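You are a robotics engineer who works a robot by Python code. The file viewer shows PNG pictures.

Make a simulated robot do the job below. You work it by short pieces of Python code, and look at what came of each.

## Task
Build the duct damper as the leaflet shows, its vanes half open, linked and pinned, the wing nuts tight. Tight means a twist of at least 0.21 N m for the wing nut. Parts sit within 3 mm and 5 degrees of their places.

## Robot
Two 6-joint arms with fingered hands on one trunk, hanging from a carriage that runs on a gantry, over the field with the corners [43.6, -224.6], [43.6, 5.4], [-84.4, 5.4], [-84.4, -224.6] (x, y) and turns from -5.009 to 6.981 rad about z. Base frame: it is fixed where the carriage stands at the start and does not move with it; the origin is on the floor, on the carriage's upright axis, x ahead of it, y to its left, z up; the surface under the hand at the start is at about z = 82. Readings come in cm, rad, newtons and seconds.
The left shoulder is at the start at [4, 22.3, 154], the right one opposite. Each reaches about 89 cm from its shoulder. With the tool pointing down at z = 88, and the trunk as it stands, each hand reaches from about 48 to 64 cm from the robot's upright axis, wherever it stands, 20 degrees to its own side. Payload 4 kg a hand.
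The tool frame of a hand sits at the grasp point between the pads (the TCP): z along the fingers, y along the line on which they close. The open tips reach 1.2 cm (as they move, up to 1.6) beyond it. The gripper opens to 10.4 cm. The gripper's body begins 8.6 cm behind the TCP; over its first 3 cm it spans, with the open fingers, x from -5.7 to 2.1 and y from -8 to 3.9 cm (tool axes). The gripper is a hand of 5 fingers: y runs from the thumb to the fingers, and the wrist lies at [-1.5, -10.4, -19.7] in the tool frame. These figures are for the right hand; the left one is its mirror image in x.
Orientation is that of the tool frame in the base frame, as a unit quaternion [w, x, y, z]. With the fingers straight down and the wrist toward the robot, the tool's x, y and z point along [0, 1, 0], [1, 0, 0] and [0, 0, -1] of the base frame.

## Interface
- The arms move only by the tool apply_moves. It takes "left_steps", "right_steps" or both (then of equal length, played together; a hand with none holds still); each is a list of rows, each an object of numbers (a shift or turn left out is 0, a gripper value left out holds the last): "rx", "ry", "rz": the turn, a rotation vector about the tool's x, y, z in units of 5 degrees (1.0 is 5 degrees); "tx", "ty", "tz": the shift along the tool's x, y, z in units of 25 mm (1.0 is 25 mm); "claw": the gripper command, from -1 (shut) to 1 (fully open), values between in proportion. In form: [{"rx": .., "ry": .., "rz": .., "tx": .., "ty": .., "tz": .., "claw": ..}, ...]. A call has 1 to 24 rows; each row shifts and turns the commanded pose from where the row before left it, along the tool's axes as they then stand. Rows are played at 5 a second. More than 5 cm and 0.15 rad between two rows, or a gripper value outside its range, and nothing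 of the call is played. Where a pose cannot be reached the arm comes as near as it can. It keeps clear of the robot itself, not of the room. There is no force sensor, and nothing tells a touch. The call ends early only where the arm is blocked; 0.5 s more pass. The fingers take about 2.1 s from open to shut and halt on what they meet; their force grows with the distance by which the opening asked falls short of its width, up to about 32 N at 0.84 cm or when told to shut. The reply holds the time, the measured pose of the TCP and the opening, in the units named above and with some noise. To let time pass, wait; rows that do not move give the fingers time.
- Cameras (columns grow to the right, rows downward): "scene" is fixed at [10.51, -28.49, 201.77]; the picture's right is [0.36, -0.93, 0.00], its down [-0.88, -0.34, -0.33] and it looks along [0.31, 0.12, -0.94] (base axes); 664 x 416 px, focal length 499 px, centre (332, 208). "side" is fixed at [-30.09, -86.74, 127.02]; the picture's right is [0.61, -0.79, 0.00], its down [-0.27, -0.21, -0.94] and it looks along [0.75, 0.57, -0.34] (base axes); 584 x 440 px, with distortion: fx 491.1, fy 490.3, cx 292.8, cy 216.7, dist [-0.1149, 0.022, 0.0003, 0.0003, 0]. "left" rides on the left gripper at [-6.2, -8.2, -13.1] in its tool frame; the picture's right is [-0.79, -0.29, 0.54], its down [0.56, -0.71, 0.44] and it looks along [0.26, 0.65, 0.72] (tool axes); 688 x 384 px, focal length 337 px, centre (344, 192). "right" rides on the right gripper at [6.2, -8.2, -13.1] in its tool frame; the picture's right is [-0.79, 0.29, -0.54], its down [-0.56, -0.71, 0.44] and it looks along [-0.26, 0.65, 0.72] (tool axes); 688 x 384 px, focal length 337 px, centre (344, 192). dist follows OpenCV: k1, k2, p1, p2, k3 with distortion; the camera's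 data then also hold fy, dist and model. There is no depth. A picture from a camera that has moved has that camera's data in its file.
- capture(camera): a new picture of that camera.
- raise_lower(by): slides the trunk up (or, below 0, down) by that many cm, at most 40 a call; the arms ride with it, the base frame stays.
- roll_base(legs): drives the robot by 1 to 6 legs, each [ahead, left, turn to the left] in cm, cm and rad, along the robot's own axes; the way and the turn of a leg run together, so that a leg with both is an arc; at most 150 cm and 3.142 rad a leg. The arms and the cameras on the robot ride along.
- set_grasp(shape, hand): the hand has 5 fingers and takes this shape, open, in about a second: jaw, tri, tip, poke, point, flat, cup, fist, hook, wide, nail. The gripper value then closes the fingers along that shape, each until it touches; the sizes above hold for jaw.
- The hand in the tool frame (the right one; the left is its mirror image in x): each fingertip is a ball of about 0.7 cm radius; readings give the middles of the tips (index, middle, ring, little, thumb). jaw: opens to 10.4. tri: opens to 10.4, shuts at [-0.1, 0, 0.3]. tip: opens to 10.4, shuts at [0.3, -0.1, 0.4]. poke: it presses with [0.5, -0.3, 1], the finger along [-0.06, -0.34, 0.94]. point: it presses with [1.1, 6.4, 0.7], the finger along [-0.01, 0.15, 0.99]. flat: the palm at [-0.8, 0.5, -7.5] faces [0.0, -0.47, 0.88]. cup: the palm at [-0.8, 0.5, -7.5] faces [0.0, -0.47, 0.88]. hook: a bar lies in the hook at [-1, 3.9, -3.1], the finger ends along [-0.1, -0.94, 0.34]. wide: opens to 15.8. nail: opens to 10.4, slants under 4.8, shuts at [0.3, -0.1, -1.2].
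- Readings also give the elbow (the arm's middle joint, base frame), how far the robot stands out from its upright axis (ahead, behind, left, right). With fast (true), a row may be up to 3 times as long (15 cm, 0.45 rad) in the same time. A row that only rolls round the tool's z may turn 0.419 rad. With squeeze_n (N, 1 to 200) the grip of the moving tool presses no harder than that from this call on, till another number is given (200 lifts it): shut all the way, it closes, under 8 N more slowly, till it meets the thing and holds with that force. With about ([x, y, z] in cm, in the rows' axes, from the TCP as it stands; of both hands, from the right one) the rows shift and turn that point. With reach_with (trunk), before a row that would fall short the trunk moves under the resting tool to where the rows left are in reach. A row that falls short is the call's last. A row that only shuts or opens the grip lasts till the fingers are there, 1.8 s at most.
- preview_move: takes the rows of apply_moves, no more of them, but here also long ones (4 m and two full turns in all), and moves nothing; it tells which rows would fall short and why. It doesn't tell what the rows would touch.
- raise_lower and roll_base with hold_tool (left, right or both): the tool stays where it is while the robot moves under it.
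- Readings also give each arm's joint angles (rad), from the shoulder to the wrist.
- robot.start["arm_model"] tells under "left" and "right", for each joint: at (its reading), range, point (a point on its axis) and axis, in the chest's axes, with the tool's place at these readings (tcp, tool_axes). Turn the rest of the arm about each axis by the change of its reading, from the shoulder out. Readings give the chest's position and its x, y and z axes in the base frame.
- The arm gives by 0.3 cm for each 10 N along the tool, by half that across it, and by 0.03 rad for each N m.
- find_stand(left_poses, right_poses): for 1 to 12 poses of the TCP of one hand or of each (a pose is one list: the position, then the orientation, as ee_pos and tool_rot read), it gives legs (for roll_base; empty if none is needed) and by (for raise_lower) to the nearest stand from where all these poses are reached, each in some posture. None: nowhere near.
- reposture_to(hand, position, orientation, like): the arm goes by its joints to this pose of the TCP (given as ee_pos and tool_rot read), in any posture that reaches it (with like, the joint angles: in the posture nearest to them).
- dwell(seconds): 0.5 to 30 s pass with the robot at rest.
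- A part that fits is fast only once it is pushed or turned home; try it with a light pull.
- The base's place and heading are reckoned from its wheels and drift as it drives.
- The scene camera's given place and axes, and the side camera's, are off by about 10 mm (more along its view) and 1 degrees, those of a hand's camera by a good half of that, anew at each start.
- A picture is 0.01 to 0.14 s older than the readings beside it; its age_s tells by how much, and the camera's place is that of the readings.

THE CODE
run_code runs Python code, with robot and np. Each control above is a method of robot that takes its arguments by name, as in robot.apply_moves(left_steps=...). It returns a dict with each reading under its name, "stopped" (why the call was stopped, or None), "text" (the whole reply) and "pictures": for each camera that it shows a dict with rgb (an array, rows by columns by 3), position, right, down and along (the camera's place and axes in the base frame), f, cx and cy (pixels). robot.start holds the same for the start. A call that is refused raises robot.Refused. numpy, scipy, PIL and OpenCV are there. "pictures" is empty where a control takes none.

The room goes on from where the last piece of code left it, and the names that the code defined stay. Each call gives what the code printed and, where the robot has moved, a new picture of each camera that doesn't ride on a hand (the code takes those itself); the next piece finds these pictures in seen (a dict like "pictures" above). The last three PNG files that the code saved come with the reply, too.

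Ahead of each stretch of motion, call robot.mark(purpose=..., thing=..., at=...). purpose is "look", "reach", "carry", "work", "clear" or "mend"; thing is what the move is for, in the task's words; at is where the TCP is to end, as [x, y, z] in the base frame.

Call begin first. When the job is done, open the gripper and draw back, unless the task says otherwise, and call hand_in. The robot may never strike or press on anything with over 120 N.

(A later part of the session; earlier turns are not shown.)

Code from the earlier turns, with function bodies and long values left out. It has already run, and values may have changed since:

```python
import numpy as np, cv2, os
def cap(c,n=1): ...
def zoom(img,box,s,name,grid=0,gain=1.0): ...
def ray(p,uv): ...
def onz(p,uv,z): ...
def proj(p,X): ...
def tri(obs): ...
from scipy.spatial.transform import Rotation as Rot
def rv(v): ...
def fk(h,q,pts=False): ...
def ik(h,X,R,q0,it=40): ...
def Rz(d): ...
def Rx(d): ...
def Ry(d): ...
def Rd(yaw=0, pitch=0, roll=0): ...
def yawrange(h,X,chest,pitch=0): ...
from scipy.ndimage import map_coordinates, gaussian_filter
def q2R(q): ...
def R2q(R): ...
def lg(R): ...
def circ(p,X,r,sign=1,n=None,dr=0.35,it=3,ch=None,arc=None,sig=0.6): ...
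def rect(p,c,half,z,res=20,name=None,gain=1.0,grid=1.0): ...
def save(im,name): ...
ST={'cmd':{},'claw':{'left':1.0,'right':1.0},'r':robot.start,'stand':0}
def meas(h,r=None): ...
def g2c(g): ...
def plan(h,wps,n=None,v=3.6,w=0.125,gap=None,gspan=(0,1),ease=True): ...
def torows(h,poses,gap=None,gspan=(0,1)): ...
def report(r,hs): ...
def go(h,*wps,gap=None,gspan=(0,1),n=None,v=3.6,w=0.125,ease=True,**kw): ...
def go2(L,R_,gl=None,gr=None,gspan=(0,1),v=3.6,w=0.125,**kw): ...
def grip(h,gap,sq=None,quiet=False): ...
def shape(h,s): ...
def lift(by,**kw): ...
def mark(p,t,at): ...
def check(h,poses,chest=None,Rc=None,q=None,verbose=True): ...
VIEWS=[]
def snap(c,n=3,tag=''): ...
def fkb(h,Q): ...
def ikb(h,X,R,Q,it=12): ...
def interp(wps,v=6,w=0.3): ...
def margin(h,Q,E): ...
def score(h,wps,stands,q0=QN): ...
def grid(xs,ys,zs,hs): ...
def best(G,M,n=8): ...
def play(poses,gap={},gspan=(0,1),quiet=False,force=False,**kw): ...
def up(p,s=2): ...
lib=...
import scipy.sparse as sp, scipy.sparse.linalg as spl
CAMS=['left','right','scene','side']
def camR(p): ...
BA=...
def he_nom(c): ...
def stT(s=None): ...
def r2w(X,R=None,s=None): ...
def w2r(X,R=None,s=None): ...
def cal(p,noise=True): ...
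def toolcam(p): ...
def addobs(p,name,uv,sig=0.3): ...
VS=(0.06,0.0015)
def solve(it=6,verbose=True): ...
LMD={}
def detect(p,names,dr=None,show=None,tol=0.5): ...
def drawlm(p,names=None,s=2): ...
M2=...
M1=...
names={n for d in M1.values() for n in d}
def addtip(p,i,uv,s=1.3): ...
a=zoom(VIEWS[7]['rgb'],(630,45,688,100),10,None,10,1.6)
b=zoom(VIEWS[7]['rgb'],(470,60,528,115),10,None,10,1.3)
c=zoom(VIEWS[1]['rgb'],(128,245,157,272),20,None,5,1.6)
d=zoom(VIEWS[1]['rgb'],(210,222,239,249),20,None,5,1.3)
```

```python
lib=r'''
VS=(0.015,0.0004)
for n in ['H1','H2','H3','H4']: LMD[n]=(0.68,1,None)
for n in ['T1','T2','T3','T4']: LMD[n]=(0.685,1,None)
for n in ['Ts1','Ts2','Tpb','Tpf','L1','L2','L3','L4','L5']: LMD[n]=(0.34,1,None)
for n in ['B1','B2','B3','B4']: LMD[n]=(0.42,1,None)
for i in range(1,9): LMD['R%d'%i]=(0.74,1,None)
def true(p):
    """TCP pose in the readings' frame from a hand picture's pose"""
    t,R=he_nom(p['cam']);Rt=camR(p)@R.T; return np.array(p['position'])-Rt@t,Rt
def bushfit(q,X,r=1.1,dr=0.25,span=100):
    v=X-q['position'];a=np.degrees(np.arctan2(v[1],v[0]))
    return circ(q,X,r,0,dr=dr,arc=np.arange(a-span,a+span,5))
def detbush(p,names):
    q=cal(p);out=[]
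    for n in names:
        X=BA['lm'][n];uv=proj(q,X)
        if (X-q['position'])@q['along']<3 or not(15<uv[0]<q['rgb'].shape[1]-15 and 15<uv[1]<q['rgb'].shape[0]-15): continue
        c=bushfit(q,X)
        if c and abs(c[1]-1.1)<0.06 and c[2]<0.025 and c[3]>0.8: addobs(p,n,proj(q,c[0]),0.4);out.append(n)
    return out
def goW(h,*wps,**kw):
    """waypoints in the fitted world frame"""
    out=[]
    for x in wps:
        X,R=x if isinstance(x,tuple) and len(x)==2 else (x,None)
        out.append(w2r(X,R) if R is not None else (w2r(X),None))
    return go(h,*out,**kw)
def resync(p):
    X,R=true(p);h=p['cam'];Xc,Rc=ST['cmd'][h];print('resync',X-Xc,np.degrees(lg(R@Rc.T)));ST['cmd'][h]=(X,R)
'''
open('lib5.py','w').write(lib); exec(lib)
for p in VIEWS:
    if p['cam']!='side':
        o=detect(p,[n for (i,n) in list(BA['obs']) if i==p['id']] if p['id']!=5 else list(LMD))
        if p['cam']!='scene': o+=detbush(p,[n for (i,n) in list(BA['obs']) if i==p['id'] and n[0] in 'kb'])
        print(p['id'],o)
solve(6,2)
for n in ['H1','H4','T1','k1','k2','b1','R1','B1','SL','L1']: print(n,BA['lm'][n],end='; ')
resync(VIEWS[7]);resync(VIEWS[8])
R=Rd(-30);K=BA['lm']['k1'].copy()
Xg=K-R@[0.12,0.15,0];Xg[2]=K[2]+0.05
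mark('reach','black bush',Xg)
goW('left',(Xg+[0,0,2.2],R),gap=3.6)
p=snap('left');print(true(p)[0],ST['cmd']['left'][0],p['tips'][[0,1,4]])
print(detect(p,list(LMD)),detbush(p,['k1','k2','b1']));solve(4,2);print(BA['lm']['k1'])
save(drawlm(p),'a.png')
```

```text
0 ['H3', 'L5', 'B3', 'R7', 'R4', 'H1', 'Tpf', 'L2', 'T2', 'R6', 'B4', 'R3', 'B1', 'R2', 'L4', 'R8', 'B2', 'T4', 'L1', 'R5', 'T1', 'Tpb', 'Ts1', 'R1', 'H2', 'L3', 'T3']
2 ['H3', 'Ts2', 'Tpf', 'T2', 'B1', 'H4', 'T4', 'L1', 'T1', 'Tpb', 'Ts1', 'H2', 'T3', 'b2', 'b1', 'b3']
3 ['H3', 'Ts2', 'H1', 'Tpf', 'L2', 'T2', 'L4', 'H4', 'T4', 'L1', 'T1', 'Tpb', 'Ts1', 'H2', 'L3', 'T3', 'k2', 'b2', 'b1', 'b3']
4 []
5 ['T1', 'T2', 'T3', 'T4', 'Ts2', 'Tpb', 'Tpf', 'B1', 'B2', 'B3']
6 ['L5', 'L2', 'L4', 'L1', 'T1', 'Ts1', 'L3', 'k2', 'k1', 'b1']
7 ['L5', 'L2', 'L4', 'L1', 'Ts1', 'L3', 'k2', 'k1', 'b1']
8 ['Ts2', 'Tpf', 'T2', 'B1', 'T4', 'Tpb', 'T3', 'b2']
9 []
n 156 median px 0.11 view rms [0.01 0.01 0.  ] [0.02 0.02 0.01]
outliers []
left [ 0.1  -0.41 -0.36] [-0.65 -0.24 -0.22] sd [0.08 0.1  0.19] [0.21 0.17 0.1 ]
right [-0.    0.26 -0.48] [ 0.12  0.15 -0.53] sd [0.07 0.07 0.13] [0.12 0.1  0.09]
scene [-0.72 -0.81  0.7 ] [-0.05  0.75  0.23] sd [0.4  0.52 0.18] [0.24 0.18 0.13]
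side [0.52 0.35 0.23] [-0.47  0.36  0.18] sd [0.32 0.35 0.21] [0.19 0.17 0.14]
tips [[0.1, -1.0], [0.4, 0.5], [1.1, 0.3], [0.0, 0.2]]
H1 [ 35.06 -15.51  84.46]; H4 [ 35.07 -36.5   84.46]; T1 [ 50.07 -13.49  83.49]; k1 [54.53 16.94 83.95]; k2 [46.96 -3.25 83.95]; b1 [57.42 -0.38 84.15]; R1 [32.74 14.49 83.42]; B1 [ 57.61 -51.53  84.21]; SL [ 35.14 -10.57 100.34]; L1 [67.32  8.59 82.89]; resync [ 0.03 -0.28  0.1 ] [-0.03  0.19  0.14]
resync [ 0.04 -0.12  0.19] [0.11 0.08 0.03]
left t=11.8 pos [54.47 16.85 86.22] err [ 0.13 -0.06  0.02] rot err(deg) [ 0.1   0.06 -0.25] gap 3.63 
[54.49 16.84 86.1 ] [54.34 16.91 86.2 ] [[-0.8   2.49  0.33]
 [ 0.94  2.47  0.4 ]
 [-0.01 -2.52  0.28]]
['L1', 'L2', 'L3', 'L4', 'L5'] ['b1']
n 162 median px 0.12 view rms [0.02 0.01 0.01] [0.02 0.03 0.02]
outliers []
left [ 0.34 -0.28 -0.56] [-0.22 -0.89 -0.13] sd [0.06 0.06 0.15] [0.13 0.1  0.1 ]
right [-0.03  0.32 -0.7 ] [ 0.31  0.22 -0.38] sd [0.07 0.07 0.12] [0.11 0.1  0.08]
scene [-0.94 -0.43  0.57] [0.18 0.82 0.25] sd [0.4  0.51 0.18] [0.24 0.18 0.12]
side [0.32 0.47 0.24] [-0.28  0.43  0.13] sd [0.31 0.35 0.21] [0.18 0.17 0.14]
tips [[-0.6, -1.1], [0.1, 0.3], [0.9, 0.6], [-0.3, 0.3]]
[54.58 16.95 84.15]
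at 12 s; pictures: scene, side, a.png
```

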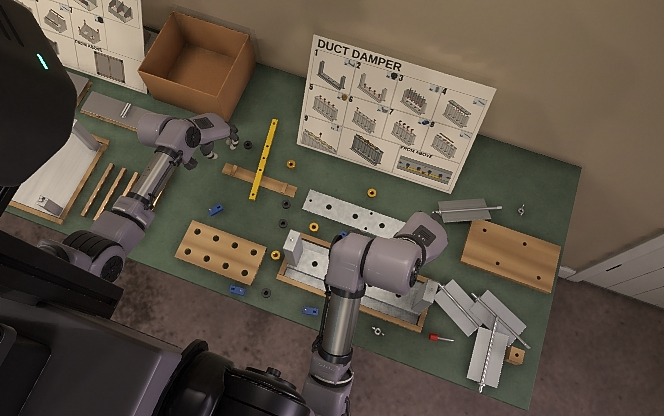

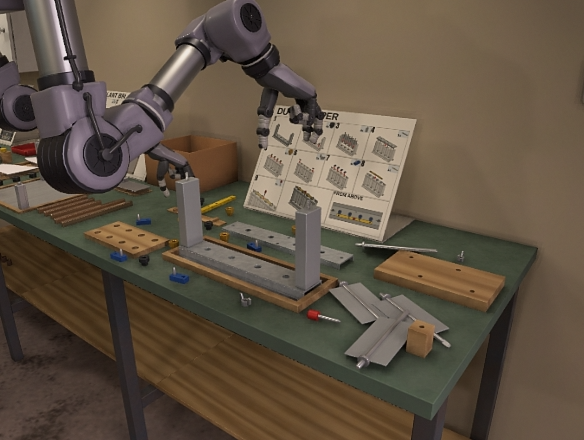

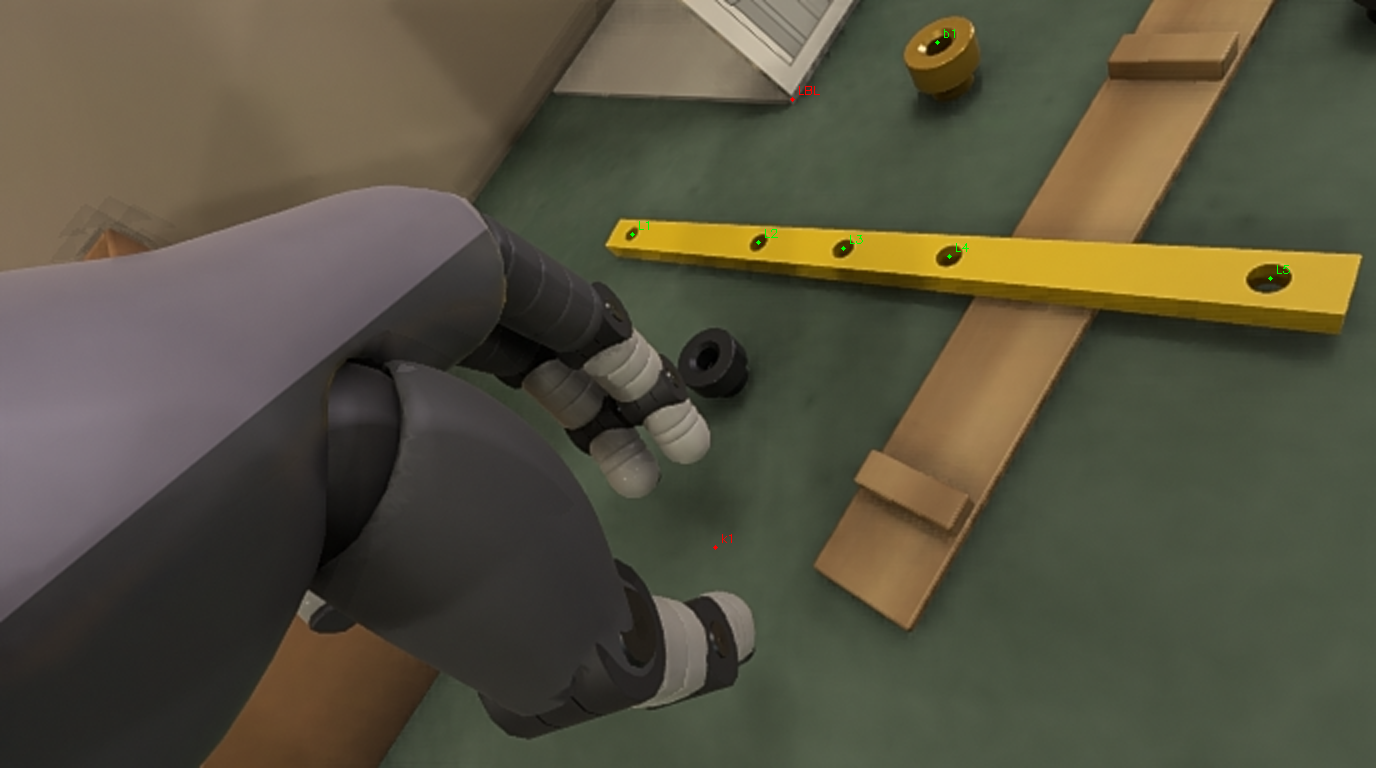

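```python
s=snap('scene',4)
d=np.abs(s['rgb'].astype(int)-VIEWS[9]['rgb'].astype(int)).max(2)
save(np.hstack([zoom(VIEWS[9]['rgb'],(180,90,330,240),4,None),zoom(s['rgb'],(180,90,330,240),4,None)]),'a.png')
save(cv2.resize(np.clip(d*5,0,255).astype(np.uint8),None,fx=2,fy=2),'b.png')
p=VIEWS[10];q=cal(p)
X=onz(q,(709/2,356/2),BA['lm']['k2'][2]);print(X,bushfit(q,X),onz(cal(s),(247.5,145),BA['lm']['k2'][2]))
print({k[1]:v.round(1).tolist() for k,v in BA['res'].items() if k[0] in(10,)})
print({k[1]:v.round(1).tolist() for k,v in BA['res'].items() if k[0] in(7,)})
print(BA['view'])
```

```text
[58.69 12.21 84.15] (array([58.89, 12.27, 84.15]), np.float64(1.0720673592167158), 0.009863020217832585, 4.134439468383789) [58.48 12.2  84.15]
{'L1': [0.3, 0.1], 'L2': [-0.0, 0.1], 'L3': [-0.0, 0.0], 'L4': [0.1, 0.0], 'L5': [0.8, 0.0], 'b1': [0.1, -0.1]}
{'L5': [-0.2, -0.1], 'k2': [-0.1, -0.1], 'L2': [0.0, -0.1], 'L4': [-0.1, -0.1], 'k1': [0.1, 0.1], 'b1': [-0.4, 0.2], 'L1': [-0.0, 0.1], 'Ts1': [-0.1, -0.1], 'L3': [-0.0, -0.1], 'LBL': [-0.4, -0.3]}
{2: array([-0.02, -0.01, -0.01, -0.  ,  0.  ,  0.  ]), 3: array([ 0.01,  0.  ,  0.  ,  0.  , -0.  , -0.  ]), 6: array([-0.01,  0.01, -0.01,  0.  ,  0.  , -0.  ]), 7: array([ 0.04, -0.  ,  0.02, -0.  , -0.  ,  0.  ]), 8: array([ 0.01,  0.02,  0.  ,  0.  , -0.  ,  0.  ]), 5: array([ 0.  , -0.02,  0.  , -0.  , -0.  , -0.  ]), 10: array([-0.03, -0.  , -0.01, -0.  ,  0.  , -0.  ])}
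at 12 s; pictures: a.png, b.png
```

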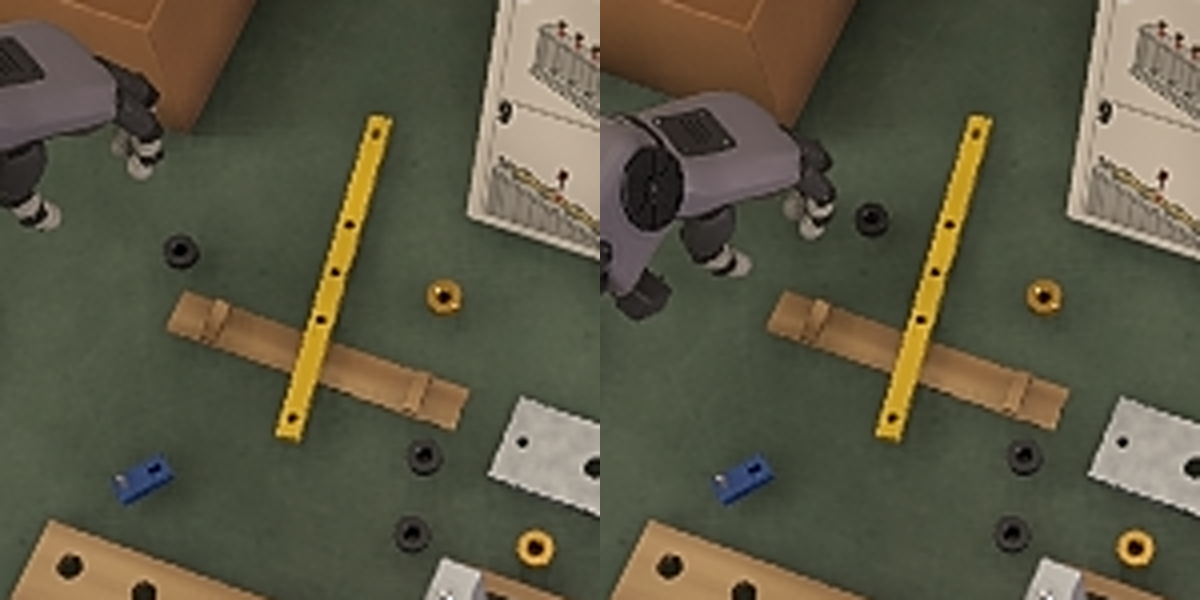

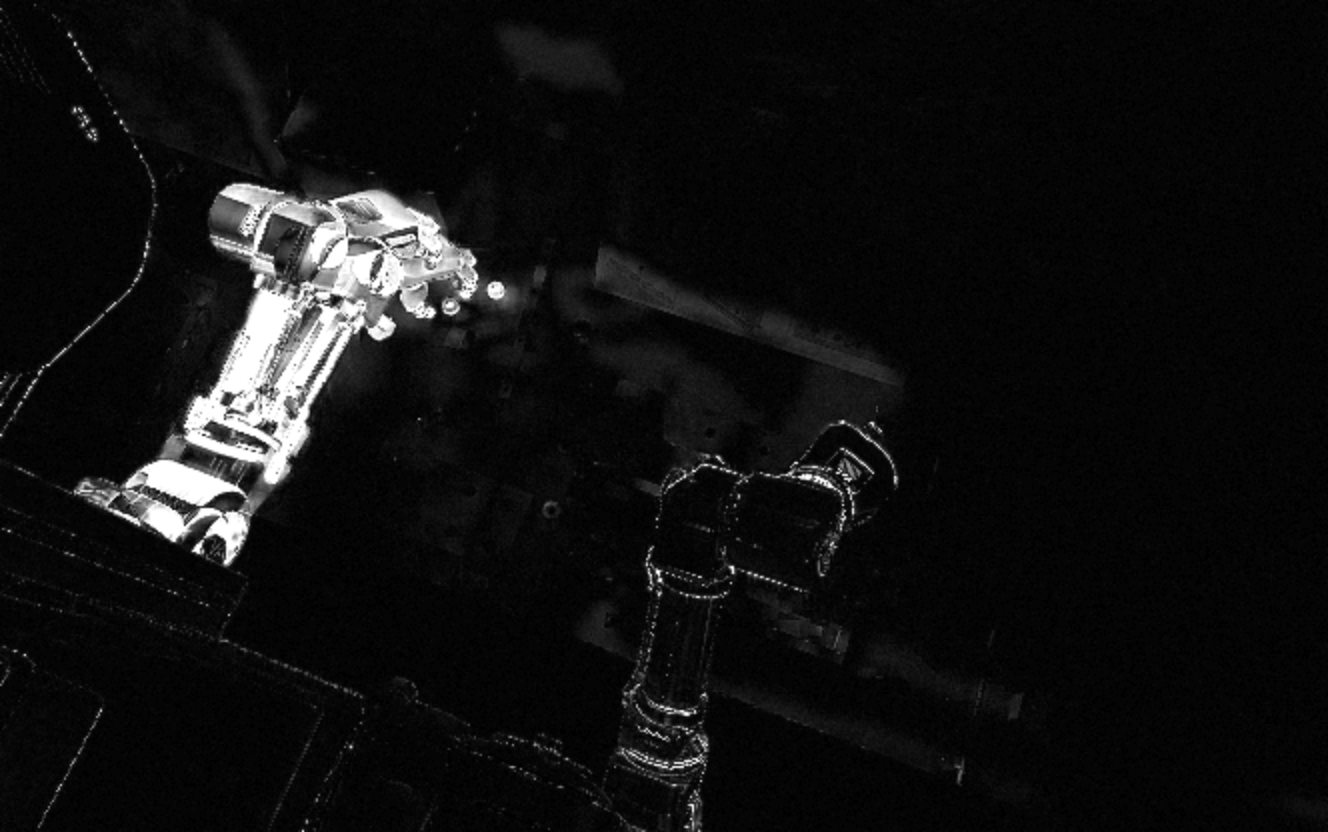

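```python
p=snap('left',4);q=cal(p);print(ST['r']['clock'],true(p)[0])
BA['lm']['k1n']=np.array([58.89,12.27,84.1])
c=bushfit(q,BA['lm']['k1n']);print(c)
def drawc(im,q,X,r,box,s,col=(255,0,0),n=None):
    th=np.linspace(0,2*np.pi,40);Q=np.array(X)+r*np.c_[np.cos(th),np.sin(th),0*th]
    uv=(proj(q,Q)-box[:2]+.5)*s
    for a in uv: cv2.circle(im,tuple(int(v) for v in a),1,col,-1)
box=(320,150,400,260);im=zoom(p['rgb'],box,9,None,10,1.8)
drawc(im,q,c[0],1.1,box,9);drawc(im,q,c[0]-[0,0,.8],1.1,box,9,(0,255,0));drawc(im,q,c[0]-[0,0,1.9],0.65,box,9,(0,0,255))
sc=snap('scene',4)
save(np.hstack([im,zoom(sc['rgb'],(230,123,265,178),18,None,10,1.6)]),'a.png')
```

```text
11.8 [54.49 16.84 86.12]
(array([58.98, 12.27, 84.1 ]), np.float64(1.080703946413236), 0.010436804664895827, 4.263077259063721)
at 12 s; pictures: a.png
```

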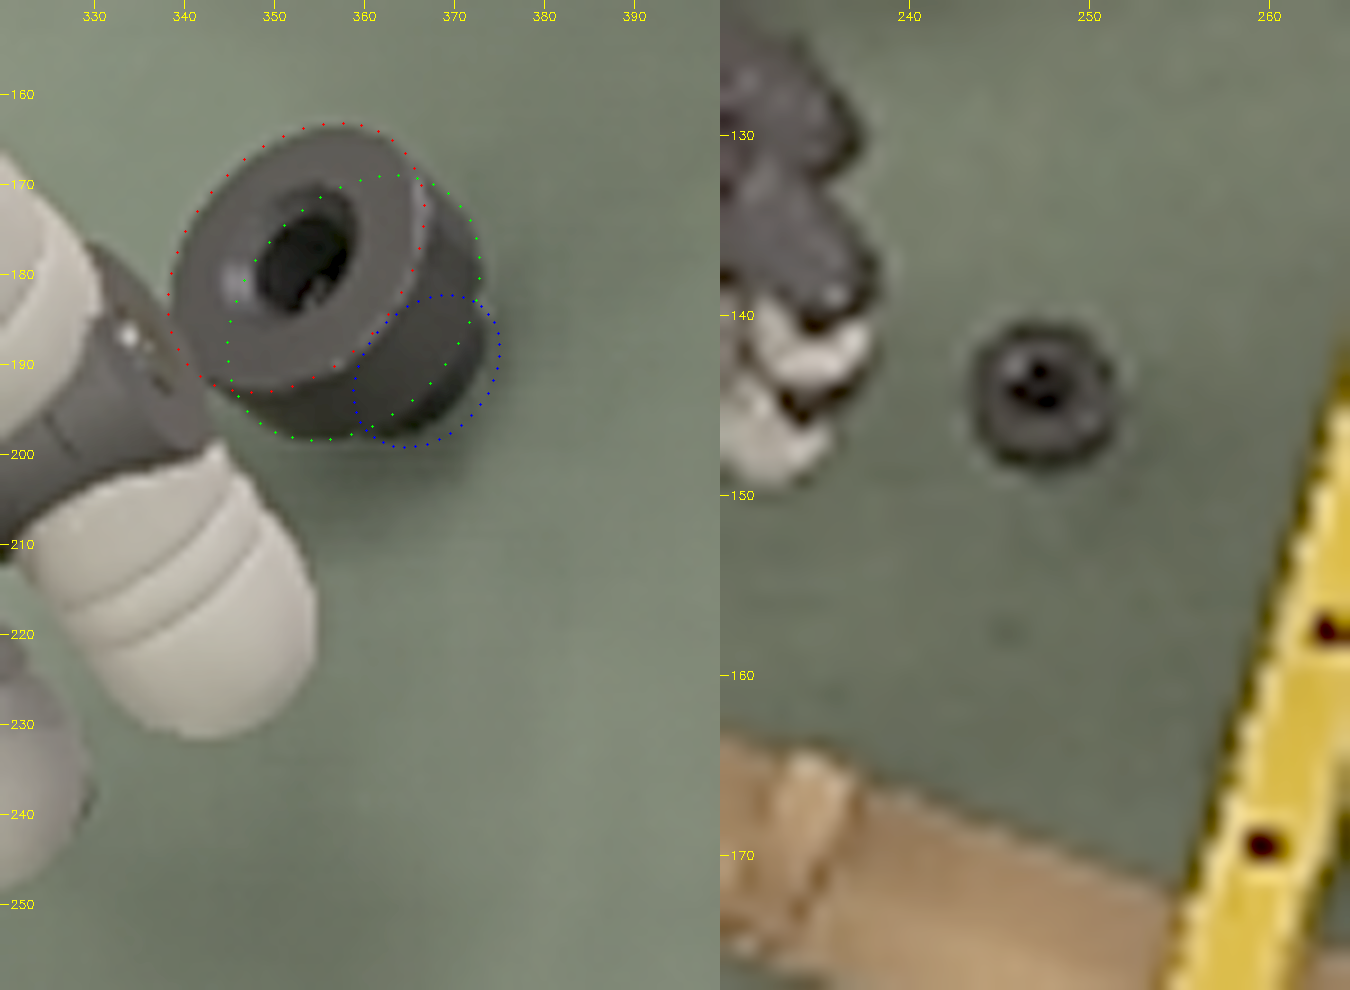

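```python
R=Rd(-42);K=np.array([59.1,12.27,84.0])
Xg=K-R@[0.12,0.15,0];Xg[2]=K[2]+0.05
check('left',plan('left',[(Xg+[0,0,2.2],R),(Xg,R)]))
mark('reach','black bush',Xg)
goW('left',(Xg+[0,0,2.2],R))
p=snap('left');print(true(p)[0],ST['cmd']['left'][0],p['tips'][[0,1,4]])
BA['lm']['k1n']=K
print(detect(p,list(LMD)),detbush(p,['k1n','b1','k2']),detbush(VIEWS[12],['k1n','b1']),detect(VIEWS[12],list(LMD)));BA['cons'].append(('z','k1','k1n',0,0.01));solve(4,2);print(BA['lm']['k1n'])
save(drawlm(p),'a.png')
```

```text
left max err 0.00 margins [1.45 0.27 0.73 2.46 1.07 2.1 ] min|q5| 0.82 max dq 0.14 end [ 0.52 -0.13  0.    0.77  0.4  -0.82 -0.9 ]
left t=13.0 pos [58.87 12.03 86.3 ] err [-0.04 -0.25  0.05] rot err(deg) [ 0.   0.  -0.1] gap 3.68 
[58.88 12.05 86.44] [58.91 12.28 86.25] [[-0.8   2.49  0.33]
 [ 0.94  2.47  0.4 ]
 [-0.01 -2.52  0.28]]
['L2', 'L3', 'L4'] ['b1'] ['k1n', 'b1'] ['L1', 'L2', 'L3', 'L4', 'L5']
n 173 median px 0.12 view rms [0.02 0.02 0.01] [0.02 0.03 0.02]
outliers [((14, 'L4'), [-0.3, 2.0]), ((14, 'b1'), [-0.1, 2.8]), ((14, 'L3'), [0.1, 1.7]), ((14, 'L2'), [0.3, 1.5])]
left [ 0.42 -0.21 -0.9 ] [-0.11 -1.02 -0.27] sd [0.06 0.06 0.14] [0.11 0.08 0.09]
right [ 0.01  0.38 -0.89] [ 0.43  0.25 -0.47] sd [0.07 0.07 0.11] [0.11 0.1  0.08]
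scene [-1.03 -0.17  0.46] [0.27 0.83 0.11] sd [0.39 0.51 0.17] [0.23 0.18 0.11]
side [0.41 0.41 0.19] [-0.22  0.33  0.03] sd [0.31 0.35 0.21] [0.18 0.16 0.14]
tips [[-0.9, -2.0], [0.1, -0.8], [0.2, 0.4], [-1.3, -0.1]]
[58.67 12.29 84.35]
at 13 s; pictures: scene, side, a.png
```

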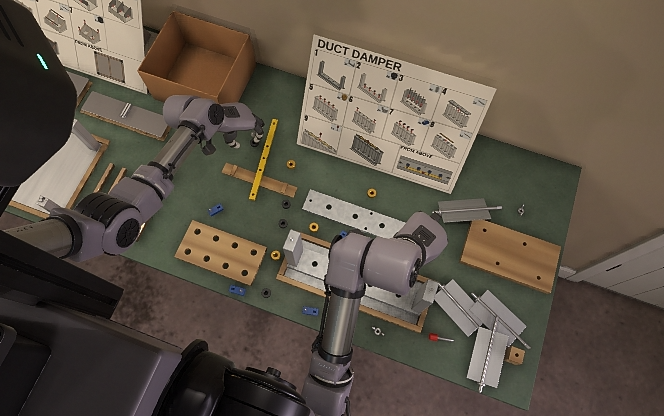

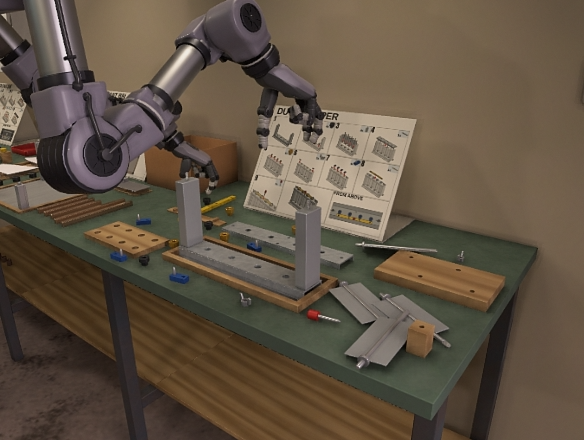

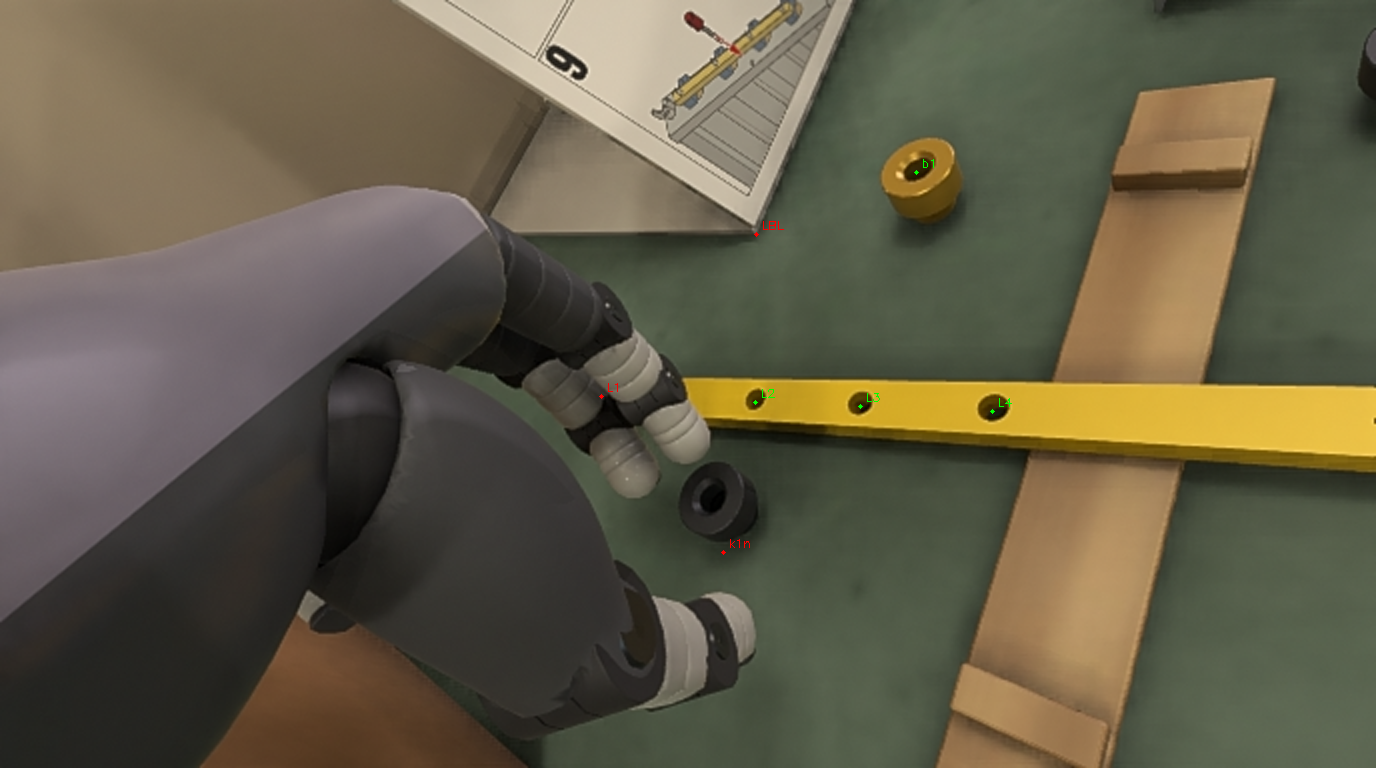

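```python
def dwell(s=0.5):
    r=robot.dwell(seconds=s);ST['r']=r;return r
r=dwell(0.5);report(r,['left'])
p=snap('left');print(true(p)[0],true(VIEWS[14])[0],np.degrees(lg(true(p)[1]@true(VIEWS[14])[1].T)),p['age_s'])
for k in [k for k in BA['obs'] if k[1]=='k1n' or k[0]==12]: del BA['obs'][k]
print(detect(p,list(LMD)),detbush(p,['b1']))
for n in ['L2','L3','L4','b1']: print(n,BA['obs'][(14,n)][2],BA['obs'][(p['id'],n)][2])
for v in (VIEWS[14],p):
    q=cal(v);print(bushfit(q,onz(q,(356,249),84.1)))
```

```text
left t=13.5 pos [58.83 12.08 86.28] err [-0.08 -0.2   0.03] rot err(deg) [-0.06 -0.15  0.16] gap 3.68 
[58.84 12.09 86.39] [58.88 12.05 86.42] [-0.03 -0.01  0.09] 0.115
['L2', 'L3', 'L4'] ['b1']
L2 [377.22 199.18] [377.22 199.49]
L3 [429.56 201.  ] [429.49 201.42]
L4 [496.04 203.31] [495.93 203.9 ]
b1 [457.72  82.73] [457.84  83.45]
(array([60.05, 10.97, 84.1 ]), np.float64(1.130602057060263), 0.007078981883774316, 3.664409875869751)
(array([60.02, 11.  , 84.1 ]), np.float64(1.1287205056013792), 0.0068881738287724925, 3.32230544090271)
at 14 s; pictures: scene, side
```

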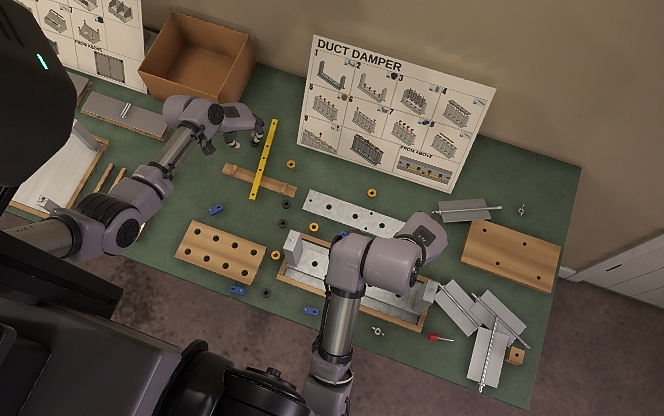

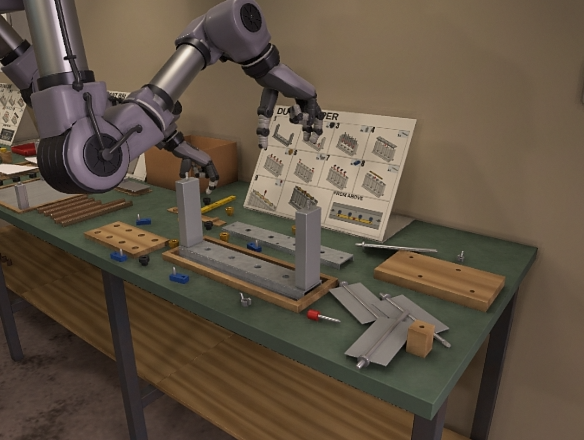

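```python
VS=(0.07,0.002)
BA['lm']['k1n']=np.array([60.0,11.05,84.2])
for k in [k for k in BA['obs'] if k[0]==14]: del BA['obs'][k]
print(detbush(p,['k1n']))
addtip(VIEWS[7],4,(365,323.5),2.5)
for it in range(2):
    solve(5,0)
    for v in VIEWS:
        if v['cam'] in('left','right'):
            nm=[n for (i,n) in list(BA['obs']) if i==v['id']];detect(v,nm);detbush(v,[n for n in nm if n[0] in 'kb'])
solve(5,2)
for i,v in BA['view'].items(): print(i,VIEWS[i]['cam'],v[:3],np.degrees(v[3:]))
for n in ['H1','T1','k1','k1n','k2','b1','LBL']: print(n,BA['lm'][n],end='; ')
for i,n in [(15,'k1n'),(15,'b1'),(7,'k1'),(7,'k2'),(6,'k2'),(3,'k2'),(8,'b2')]: print(i,n,bushfit(cal(VIEWS[i]),BA['lm'][n])[1])
tc=toolcam(p);q=cal(p);K=BA['lm']['k1n']
Kt=tc['position']+camR(tc)@camR(q).T@(K-q['position']);print('bush in tool',Kt)
```

```text
['k1n']
n 167 median px 0.09 view rms [0.04 0.03 0.03] [0.04 0.05 0.03]
outliers []
left [ 0.13 -0.13 -0.08] [ 0.13 -0.36 -0.23] sd [0.08 0.11 0.18] [0.27 0.22 0.15]
right [ 0.01  0.31 -0.37] [ 0.22  0.24 -0.3 ] sd [0.09 0.09 0.19] [0.21 0.17 0.12]
scene [-0.67 -0.6   0.78] [0.13 0.79 0.38] sd [0.46 0.54 0.21] [0.26 0.21 0.17]
side [0.39 0.64 0.35] [-0.3   0.52  0.19] sd [0.41 0.37 0.25] [0.2  0.19 0.17]
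tips [[0.2, -1.2], [0.1, 0.8], [0.4, -0.0], [-0.4, -0.1], [-1.1, 0.4]]
2 right [-0.03 -0.03 -0.01] [-0.05  0.05  0.05]
3 right [0.   0.   0.02] [-0.02 -0.01 -0.03]
6 left [ 0.02  0.04 -0.  ] [ 0.04 -0.04 -0.  ]
7 left [ 0.06 -0.01  0.02] [-0.03 -0.08  0.05]
8 right [0.02 0.04 0.  ] [ 0.04 -0.03  0.  ]
5 right [ 0.01 -0.03 -0.  ] [-0.01 -0.02 -0.01]
10 left [-0.06 -0.06  0.04] [-0.05  0.06 -0.05]
12 left [-0.01 -0.01  0.  ] [-0.01  0.01 -0.01]
14 left [-0.01  0.03 -0.02] [0.03 0.01 0.01]
15 left [-0.02  0.04 -0.06] [0.06 0.05 0.01]
H1 [ 35.28 -15.53  84.39]; T1 [ 50.3  -13.56  83.48]; k1 [54.87 16.84 83.9 ]; k1n [60.25 10.94 83.9 ]; k2 [47.24 -3.27 83.9 ]; b1 [57.69 -0.46 84.19]; LBL [64.21  0.66 82.56]; 15 k1n 1.0991456975142389
15 b1 1.0874246388352582
7 k1 1.1036322207618718
7 k2 1.1101408025252844
6 k2 1.1157884952319899
3 k2 1.1111761197785721
8 b2 1.0821088485201855
bush in tool [0.06 1.88 2.42]
at 14 s; pictures: none, as the robot has not moved
```

```python
lib=r'''
def dwell(s=0.5):
    r=robot.dwell(seconds=s);ST['r']=r;return r
def intool(p,X):
    tc=toolcam(p);q=cal(p);return tc['position']+camR(tc)@camR(q).T@(np.array(X)-q['position'])
def toolW(p):
    """tool pose in the world frame from a fitted picture"""
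    tc=toolcam(p);q=cal(p);R=camR(q)@camR(tc).T;return q['position']-R@tc['position'],R
def rel(p,*wps,**kw):
    """move to world poses, relative to where picture p shows the tool to be"""
    h=p['cam'];Xw,Rw=toolW(p);Xc,Rc=p['cmd'];A,_=stT(p['stand']);out=[]
    dR=(A.T@Rw)@Rc.T
    for x in wps:
        X,R=x if isinstance(x,tuple) and len(x)==2 else (x,None)
        out.append((Xc+A.T@(np.array(X,float)-Xw),None if R is None else dR.T@A.T@R))
    return go(h,*out,**kw)
'''
open('lib6.py','w').write(lib); exec(lib)
R=Rd(-26);K=BA['lm']['k1n'].copy()
Xg=K-R@[0.12,0.15,0];Xg[2]=K[2]+0.05
mark('reach','black bush',Xg)
rel(p,(Xg+[0,0,1.9],R),Xg,gap=3.15,gspan=(0,0.5),v=1.6)
p=snap('left');print(detect(p,list(LMD)),detbush(p,['k1n','b1']));solve(3,1);print(intool(p,BA['lm']['k1n']))
save(drawlm(p),'a.png')
```

```text
left t=15.2 pos [60.24 10.96 83.79] err [ 0.08 -0.07 -0.09] rot err(deg) [-0.2  -0.28 -0.38] gap 3.18 
['L2', 'L3', 'L4'] ['k1n', 'b1']
n 172 median px 0.08 view rms [0.04 0.03 0.03] [0.04 0.05 0.04]
outliers []
[-0.07  0.    0.02]
at 15 s; pictures: scene, side, a.png
```

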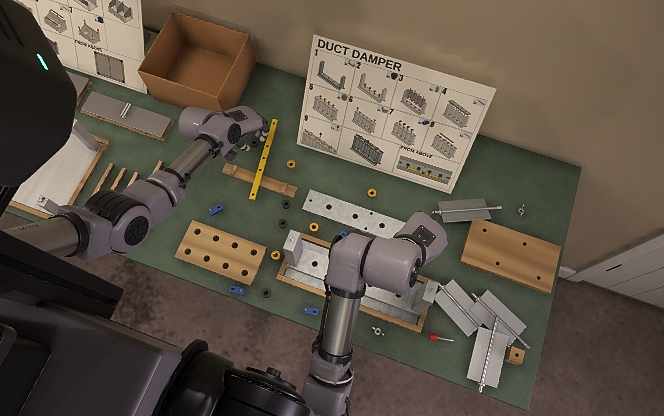

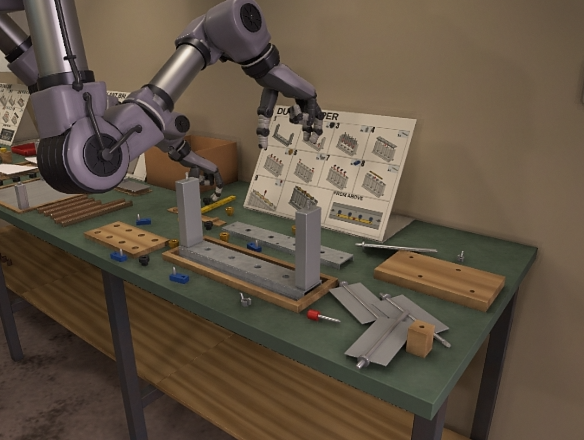

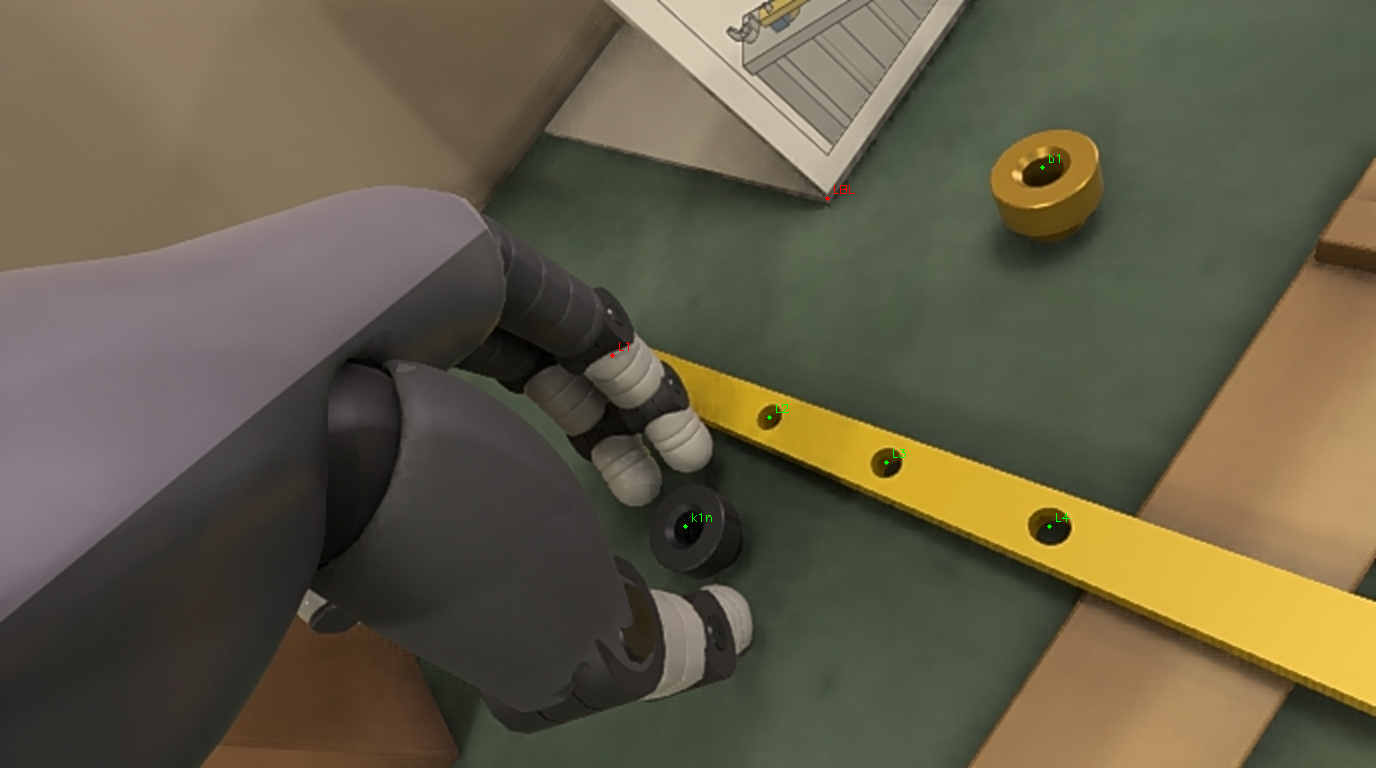

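```python
grip('left',0,12)
p=snap('left');tc=toolcam(p)
c=bushfit(tc if False else cal(p),BA['lm']['k1n'],span=170);print(c,intool(p,c[0]))
box=(290,200,400,330);im=zoom(p['rgb'],box,8,None,10,1.8);q=cal(p)
drawc(im,q,c[0],1.1,box,8);drawc(im,q,c[0]-[0,0,.8],1.1,box,8,(0,255,0));drawc(im,q,c[0],0.57,box,8);save(im,'a.png')
```

```text
left t=16.5 pos [60.23 10.96 83.78] err [ 0.07 -0.07 -0.1 ] rot err(deg) [-0.2  -0.28 -0.38] gap 1.48 
tips [[-0.79, 1.54, 0.54], [1.02, 1.19, 0.42], [2.63, -0.7, -5.84], [4.27, -0.97, -6.38], [0.06, -1.68, 0.32]]
(array([60.24, 11.02, 83.89]), np.float64(1.1056696605417304), 0.018556734044437362, 8.933940887451172) [-0.05 -0.03 -0.04]
at 16 s; pictures: scene, side, a.png
```

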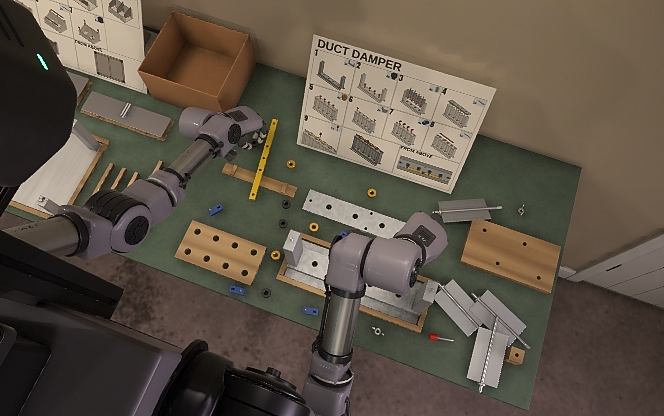

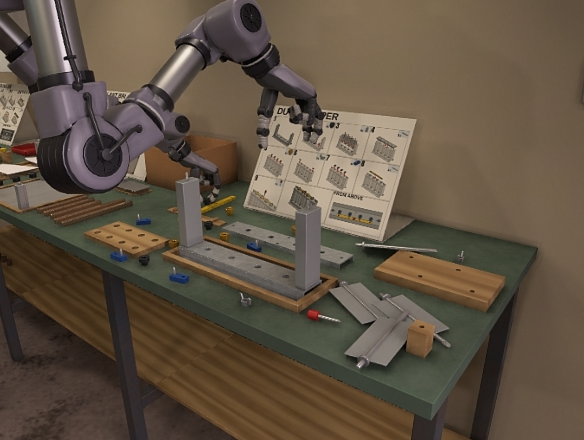

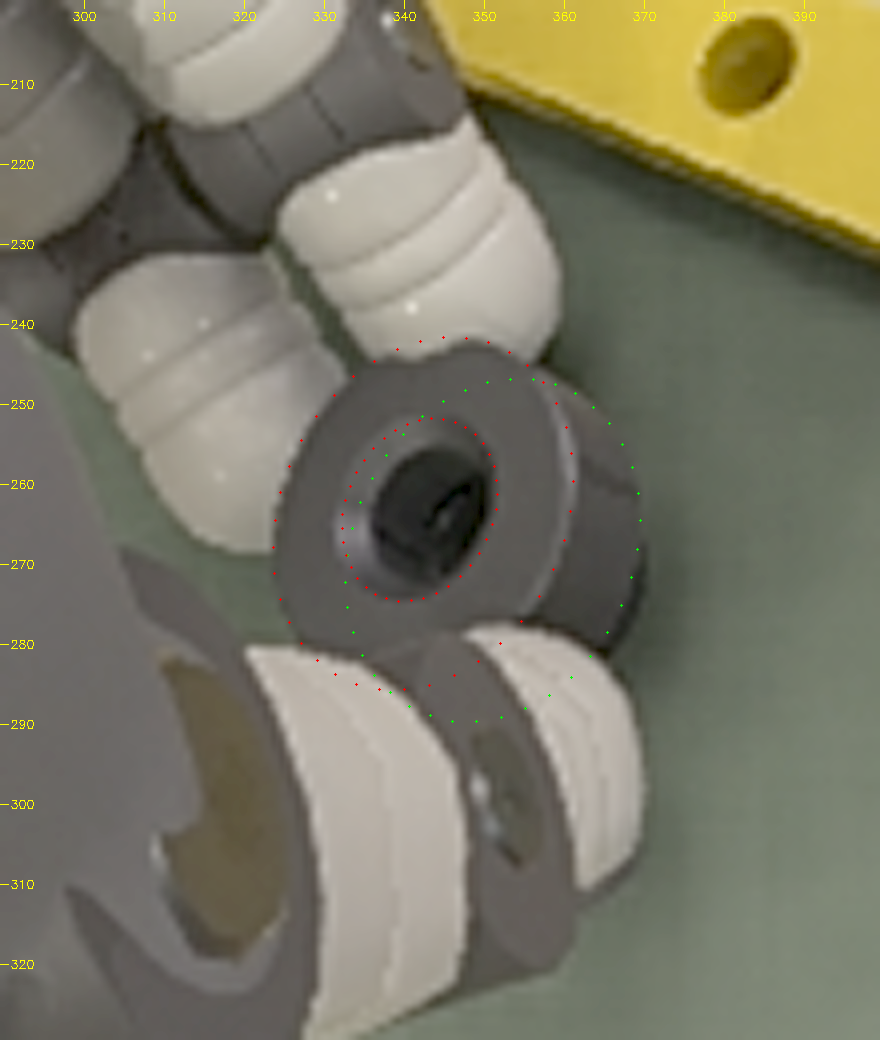

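```python
mark('carry','black bush',(50,25,106))
X,R=ST['cmd']['left']
go('left',X+[0,0,3],((51,25,105),Rd(-10)))
p=snap('left')
im=zoom(p['rgb'],(290,200,400,330),6,'a.png',10,1.8)
G=grid(range(-36,-11,4),(0,4.5),(146,),(0,10,20,30))
for yw in (0,15):
    MR=score('right',[((24,-12,106),Rd(0)),((25,-7.2,92),Rd(yw)),((25,-7.2,84),Rd(yw)),((25,-7,89),Rd(yw)),((26,-15.8,89),Rd(0)),((35.3,-15.5,89),Rd(0)),((35.3,-15.5,85),Rd(0)),((35,-19,108),Rd(0))],G)
    best(G,MR,6);print()
```

```text
left t=19.0 pos [ 50.9   25.05 105.05] err [-0.1   0.05  0.05] rot err(deg) [-0.1  -0.24 -0.14] gap 1.48 
[-36.    4.5 146.   30. ] 0.39
[-32.    4.5 146.   30. ] 0.34
[-36.   0. 146.  30.] 0.3
[-32.   0. 146.  30.] 0.26
[-28.    4.5 146.   30. ] 0.23
[-36.    4.5 146.   20. ] 0.23

[-36.    4.5 146.   30. ] 0.44
[-36.   0. 146.  30.] 0.35
[-32.    4.5 146.   30. ] 0.34
[-32.   0. 146.  30.] 0.32
[-36.    4.5 146.   20. ] 0.28
[-28.   0. 146.  30.] 0.28
at 19 s; pictures: scene, side, a.png
```

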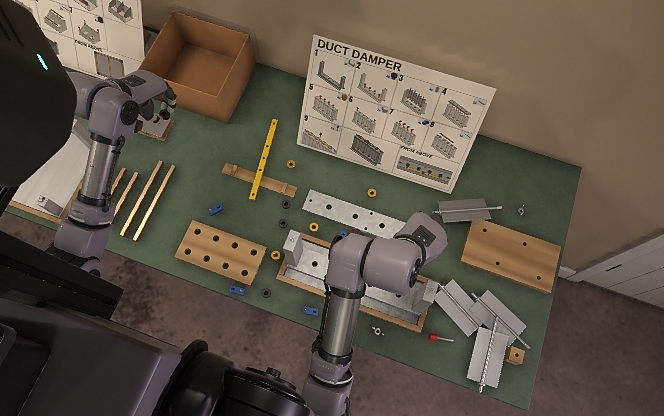

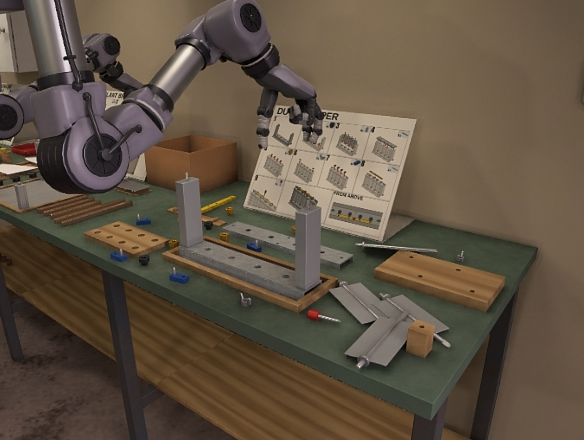

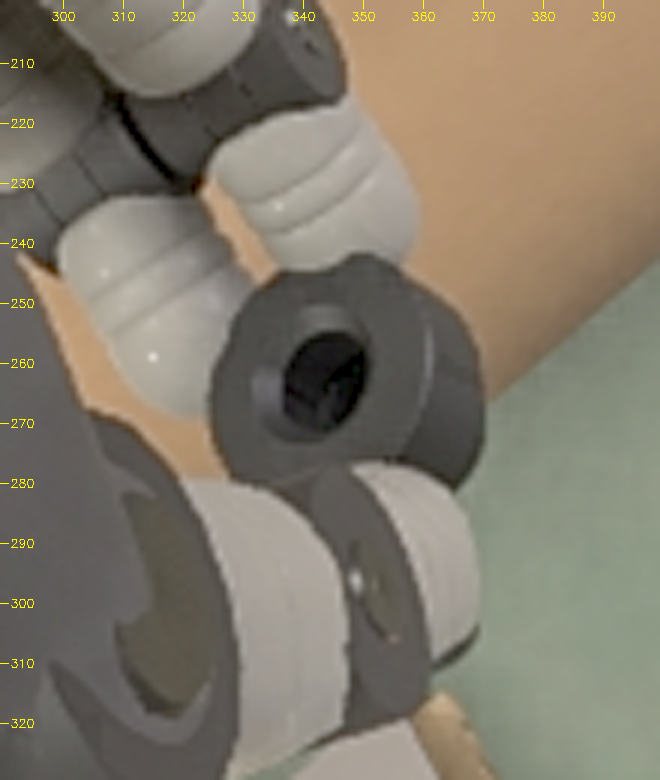

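```python
lib=r'''
def chest(r=None):
    r=r or ST['r'];return np.array(r['chest position'],float),np.array(r['chest axes'],float).T
def roll(x,y,hd,via=None,**kw):
    """drive to world (x,y,heading deg) by one arc"""
    Xc,Rc=chest();legs=[];Xw,Rw=r2w(Xc,Rc);h0=np.arctan2(Rw[1,0],Rw[0,0]);P_=Xw[:2]
    for (a,b,c) in (via or [])+[(x,y,hd)]:
        th=np.radians(c)-h0;d=np.array([a,b])-P_;m=h0+th/2
        l=np.array([[np.cos(m),np.sin(m)],[-np.sin(m),np.cos(m)]])@d/np.sinc(th/2/np.pi)
        legs.append([float(l[0]),float(l[1]),float(th)]);h0+=th;P_=np.array([a,b])
    r=robot.roll_base(legs=legs,**kw);ST['r']=r;X2,R2=chest();D=R2@Rc.T
    for h in('left','right'):
        if kw.get('hold_tool') not in(h,'both'):
            X,R=ST['cmd'][h];ST['cmd'][h]=(X2+D@(X-Xc),Rot.from_matrix(D@R).as_matrix())
    s=ST['stand']+1;BA['stand'][s]=BA['stand'][s-1].copy();BA['sc'][s]=BA['stand'][s-1].copy();ST['stand']=s
    print('legs',np.round(legs,2).tolist(),'chest',X2,np.degrees(np.arctan2(R2[1,0],R2[0,0])).round(2),r['robot x, y, heading'],r['stopped']);report(r,['left','right'])
    if r['stopped']: print(r['text'])
    return r
def edgescore(q,names,im):
    th=np.linspace(0,2*np.pi,12,endpoint=False);D=np.c_[np.cos(th),np.sin(th),0*th];out=[]
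    for n in names:
        X=BA['lm'][n];r=LMD[n][0];out.append(np.r_[X+D*r*0.6,X+D*r*1.45])
    return np.array(out)
def localize(p,names=None,rng=2.0,arng=1.5):
    """coarse search of the stand's offset by dark holes, then fit"""
    names=[n for n in (names or LMD)];q=cal(p);im=gaussian_filter(p['rgb'].astype(np.float32).mean(2),0.7);H,W=im.shape
    names=[n for n in names if (BA['lm'][n]-q['position'])@q['along']>5 and -20<proj(q,BA['lm'][n])[0]<W+20 and -20<proj(q,BA['lm'][n])[1]<H+20]
    if not names: print('no landmarks');return []
    Q=edgescore(q,names,im);c=Q.reshape(-1,3).mean(0);bs=(-1e9,None)
    for a in np.arange(-arng,arng+.01,0.5):
        Qa=(Q.reshape(-1,3)-c)@Rz(a).T+c
        for dx in np.arange(-rng,rng+.01,0.2):
            ds=np.array([[dx,dy,0] for dy in np.arange(-rng,rng+.01,0.2)])
            uv=proj(q,(Qa[None]+ds[:,None]).reshape(-1,3))
            v=map_coordinates(im,[uv[:,1],uv[:,0]],order=1,mode='nearest').reshape(len(ds),len(names),2,12)
            s=np.clip(np.percentile(v[:,:,1],20,axis=2)-np.percentile(v[:,:,0],80,axis=2),0,50).sum(1)-0.5*abs(a);j=s.argmax()
            if s[j]>bs[0]: bs=(s[j],a,ds[j])
    _,a,d=bs;A,t=stT(p['stand']);Ai=Rz(-a);A2=Ai@A;t2=Ai@(t-d-c)+c;c0=np.array([35,-25,0.]);e=t2-(c0-A2@c0)
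    BA['stand'][p['stand']]=np.array([e[0],e[1],np.arctan2(A2[1,0],A2[0,0])])
    o=detect(p,names);solve(3,0);o=detect(p,names);solve(2,1);print('stand',p['stand'],BA['stand'][p['stand']][:2],np.degrees(BA['stand'][p['stand']][2]).round(2),'score',round(float(bs[0])),o);return o
'''
open('lib7.py','w').write(lib); exec(lib)
mark('reach','black bush',(23.5,-5,109))
roll(-28,4,30)
p=snap('right');localize(p);print(detbush(p,['k2','k3','k4','b1','b2','b3','b4']));solve(3,2)
save(drawlm(p),'a.png')
for n in ['k4','H1','k3','k2','SL']: print(n,BA['lm'][n])
```

```text
legs [[-26.3, 11.29, 0.52]] chest [-27.93   4.27 146.08] 29.73 [-28.06, 4.01, 0.52] None
left t=21.2 pos [  3.68  51.25 104.99] err [-0.24 -0.07 -0.04] rot err(deg) [ 0.21 -0.31 -0.19] gap 1.48 
right t=21.2 pos [ 23.34  -5.03 109.02] err [-0.14 -0.   -0.2 ] rot err(deg) [ 0.02 -0.05  0.06] gap 8.49 
n 191 median px 0.08 view rms [0.04 0.03 0.03] [0.05 0.05 0.03]
outliers []
stand 1 [0.19 0.06] 0.16 score 748 ['H1', 'T1', 'Ts1', 'L1', 'L2', 'L3', 'L4', 'L5', 'B1', 'B2', 'B3', 'R1', 'R2', 'R3', 'R4', 'R5', 'R6', 'R7', 'R8']
['k3', 'k4', 'b1', 'b4']
n 195 median px 0.08 view rms [0.04 0.03 0.04] [0.05 0.05 0.03]
outliers []
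left [ 0.17 -0.17 -0.12] [-0.   -0.4  -0.27] sd [0.07 0.09 0.17] [0.21 0.18 0.14]
right [ 0.05  0.34 -0.29] [ 0.32  0.16 -0.34] sd [0.08 0.08 0.18] [0.17 0.13 0.12]
scene [-0.49 -0.38  0.86] [0.23 0.72 0.27] sd [0.41 0.45 0.19] [0.21 0.18 0.16]
side [0.57 0.68 0.48] [-0.28  0.43  0.1 ] sd [0.39 0.35 0.23] [0.18 0.18 0.15]
tips [[0.4, -1.3], [0.3, 0.7], [0.3, -0.3], [-0.5, -0.2], [-1.2, 0.2]]
k4 [25.   -7.29 83.88]
H1 [ 35.31 -15.57  84.38]
k3 [42.25 -4.49 83.88]
k2 [47.25 -3.29 83.88]
SL [ 35.33 -10.66 100.27]
at 21 s; pictures: scene, side, a.png
```

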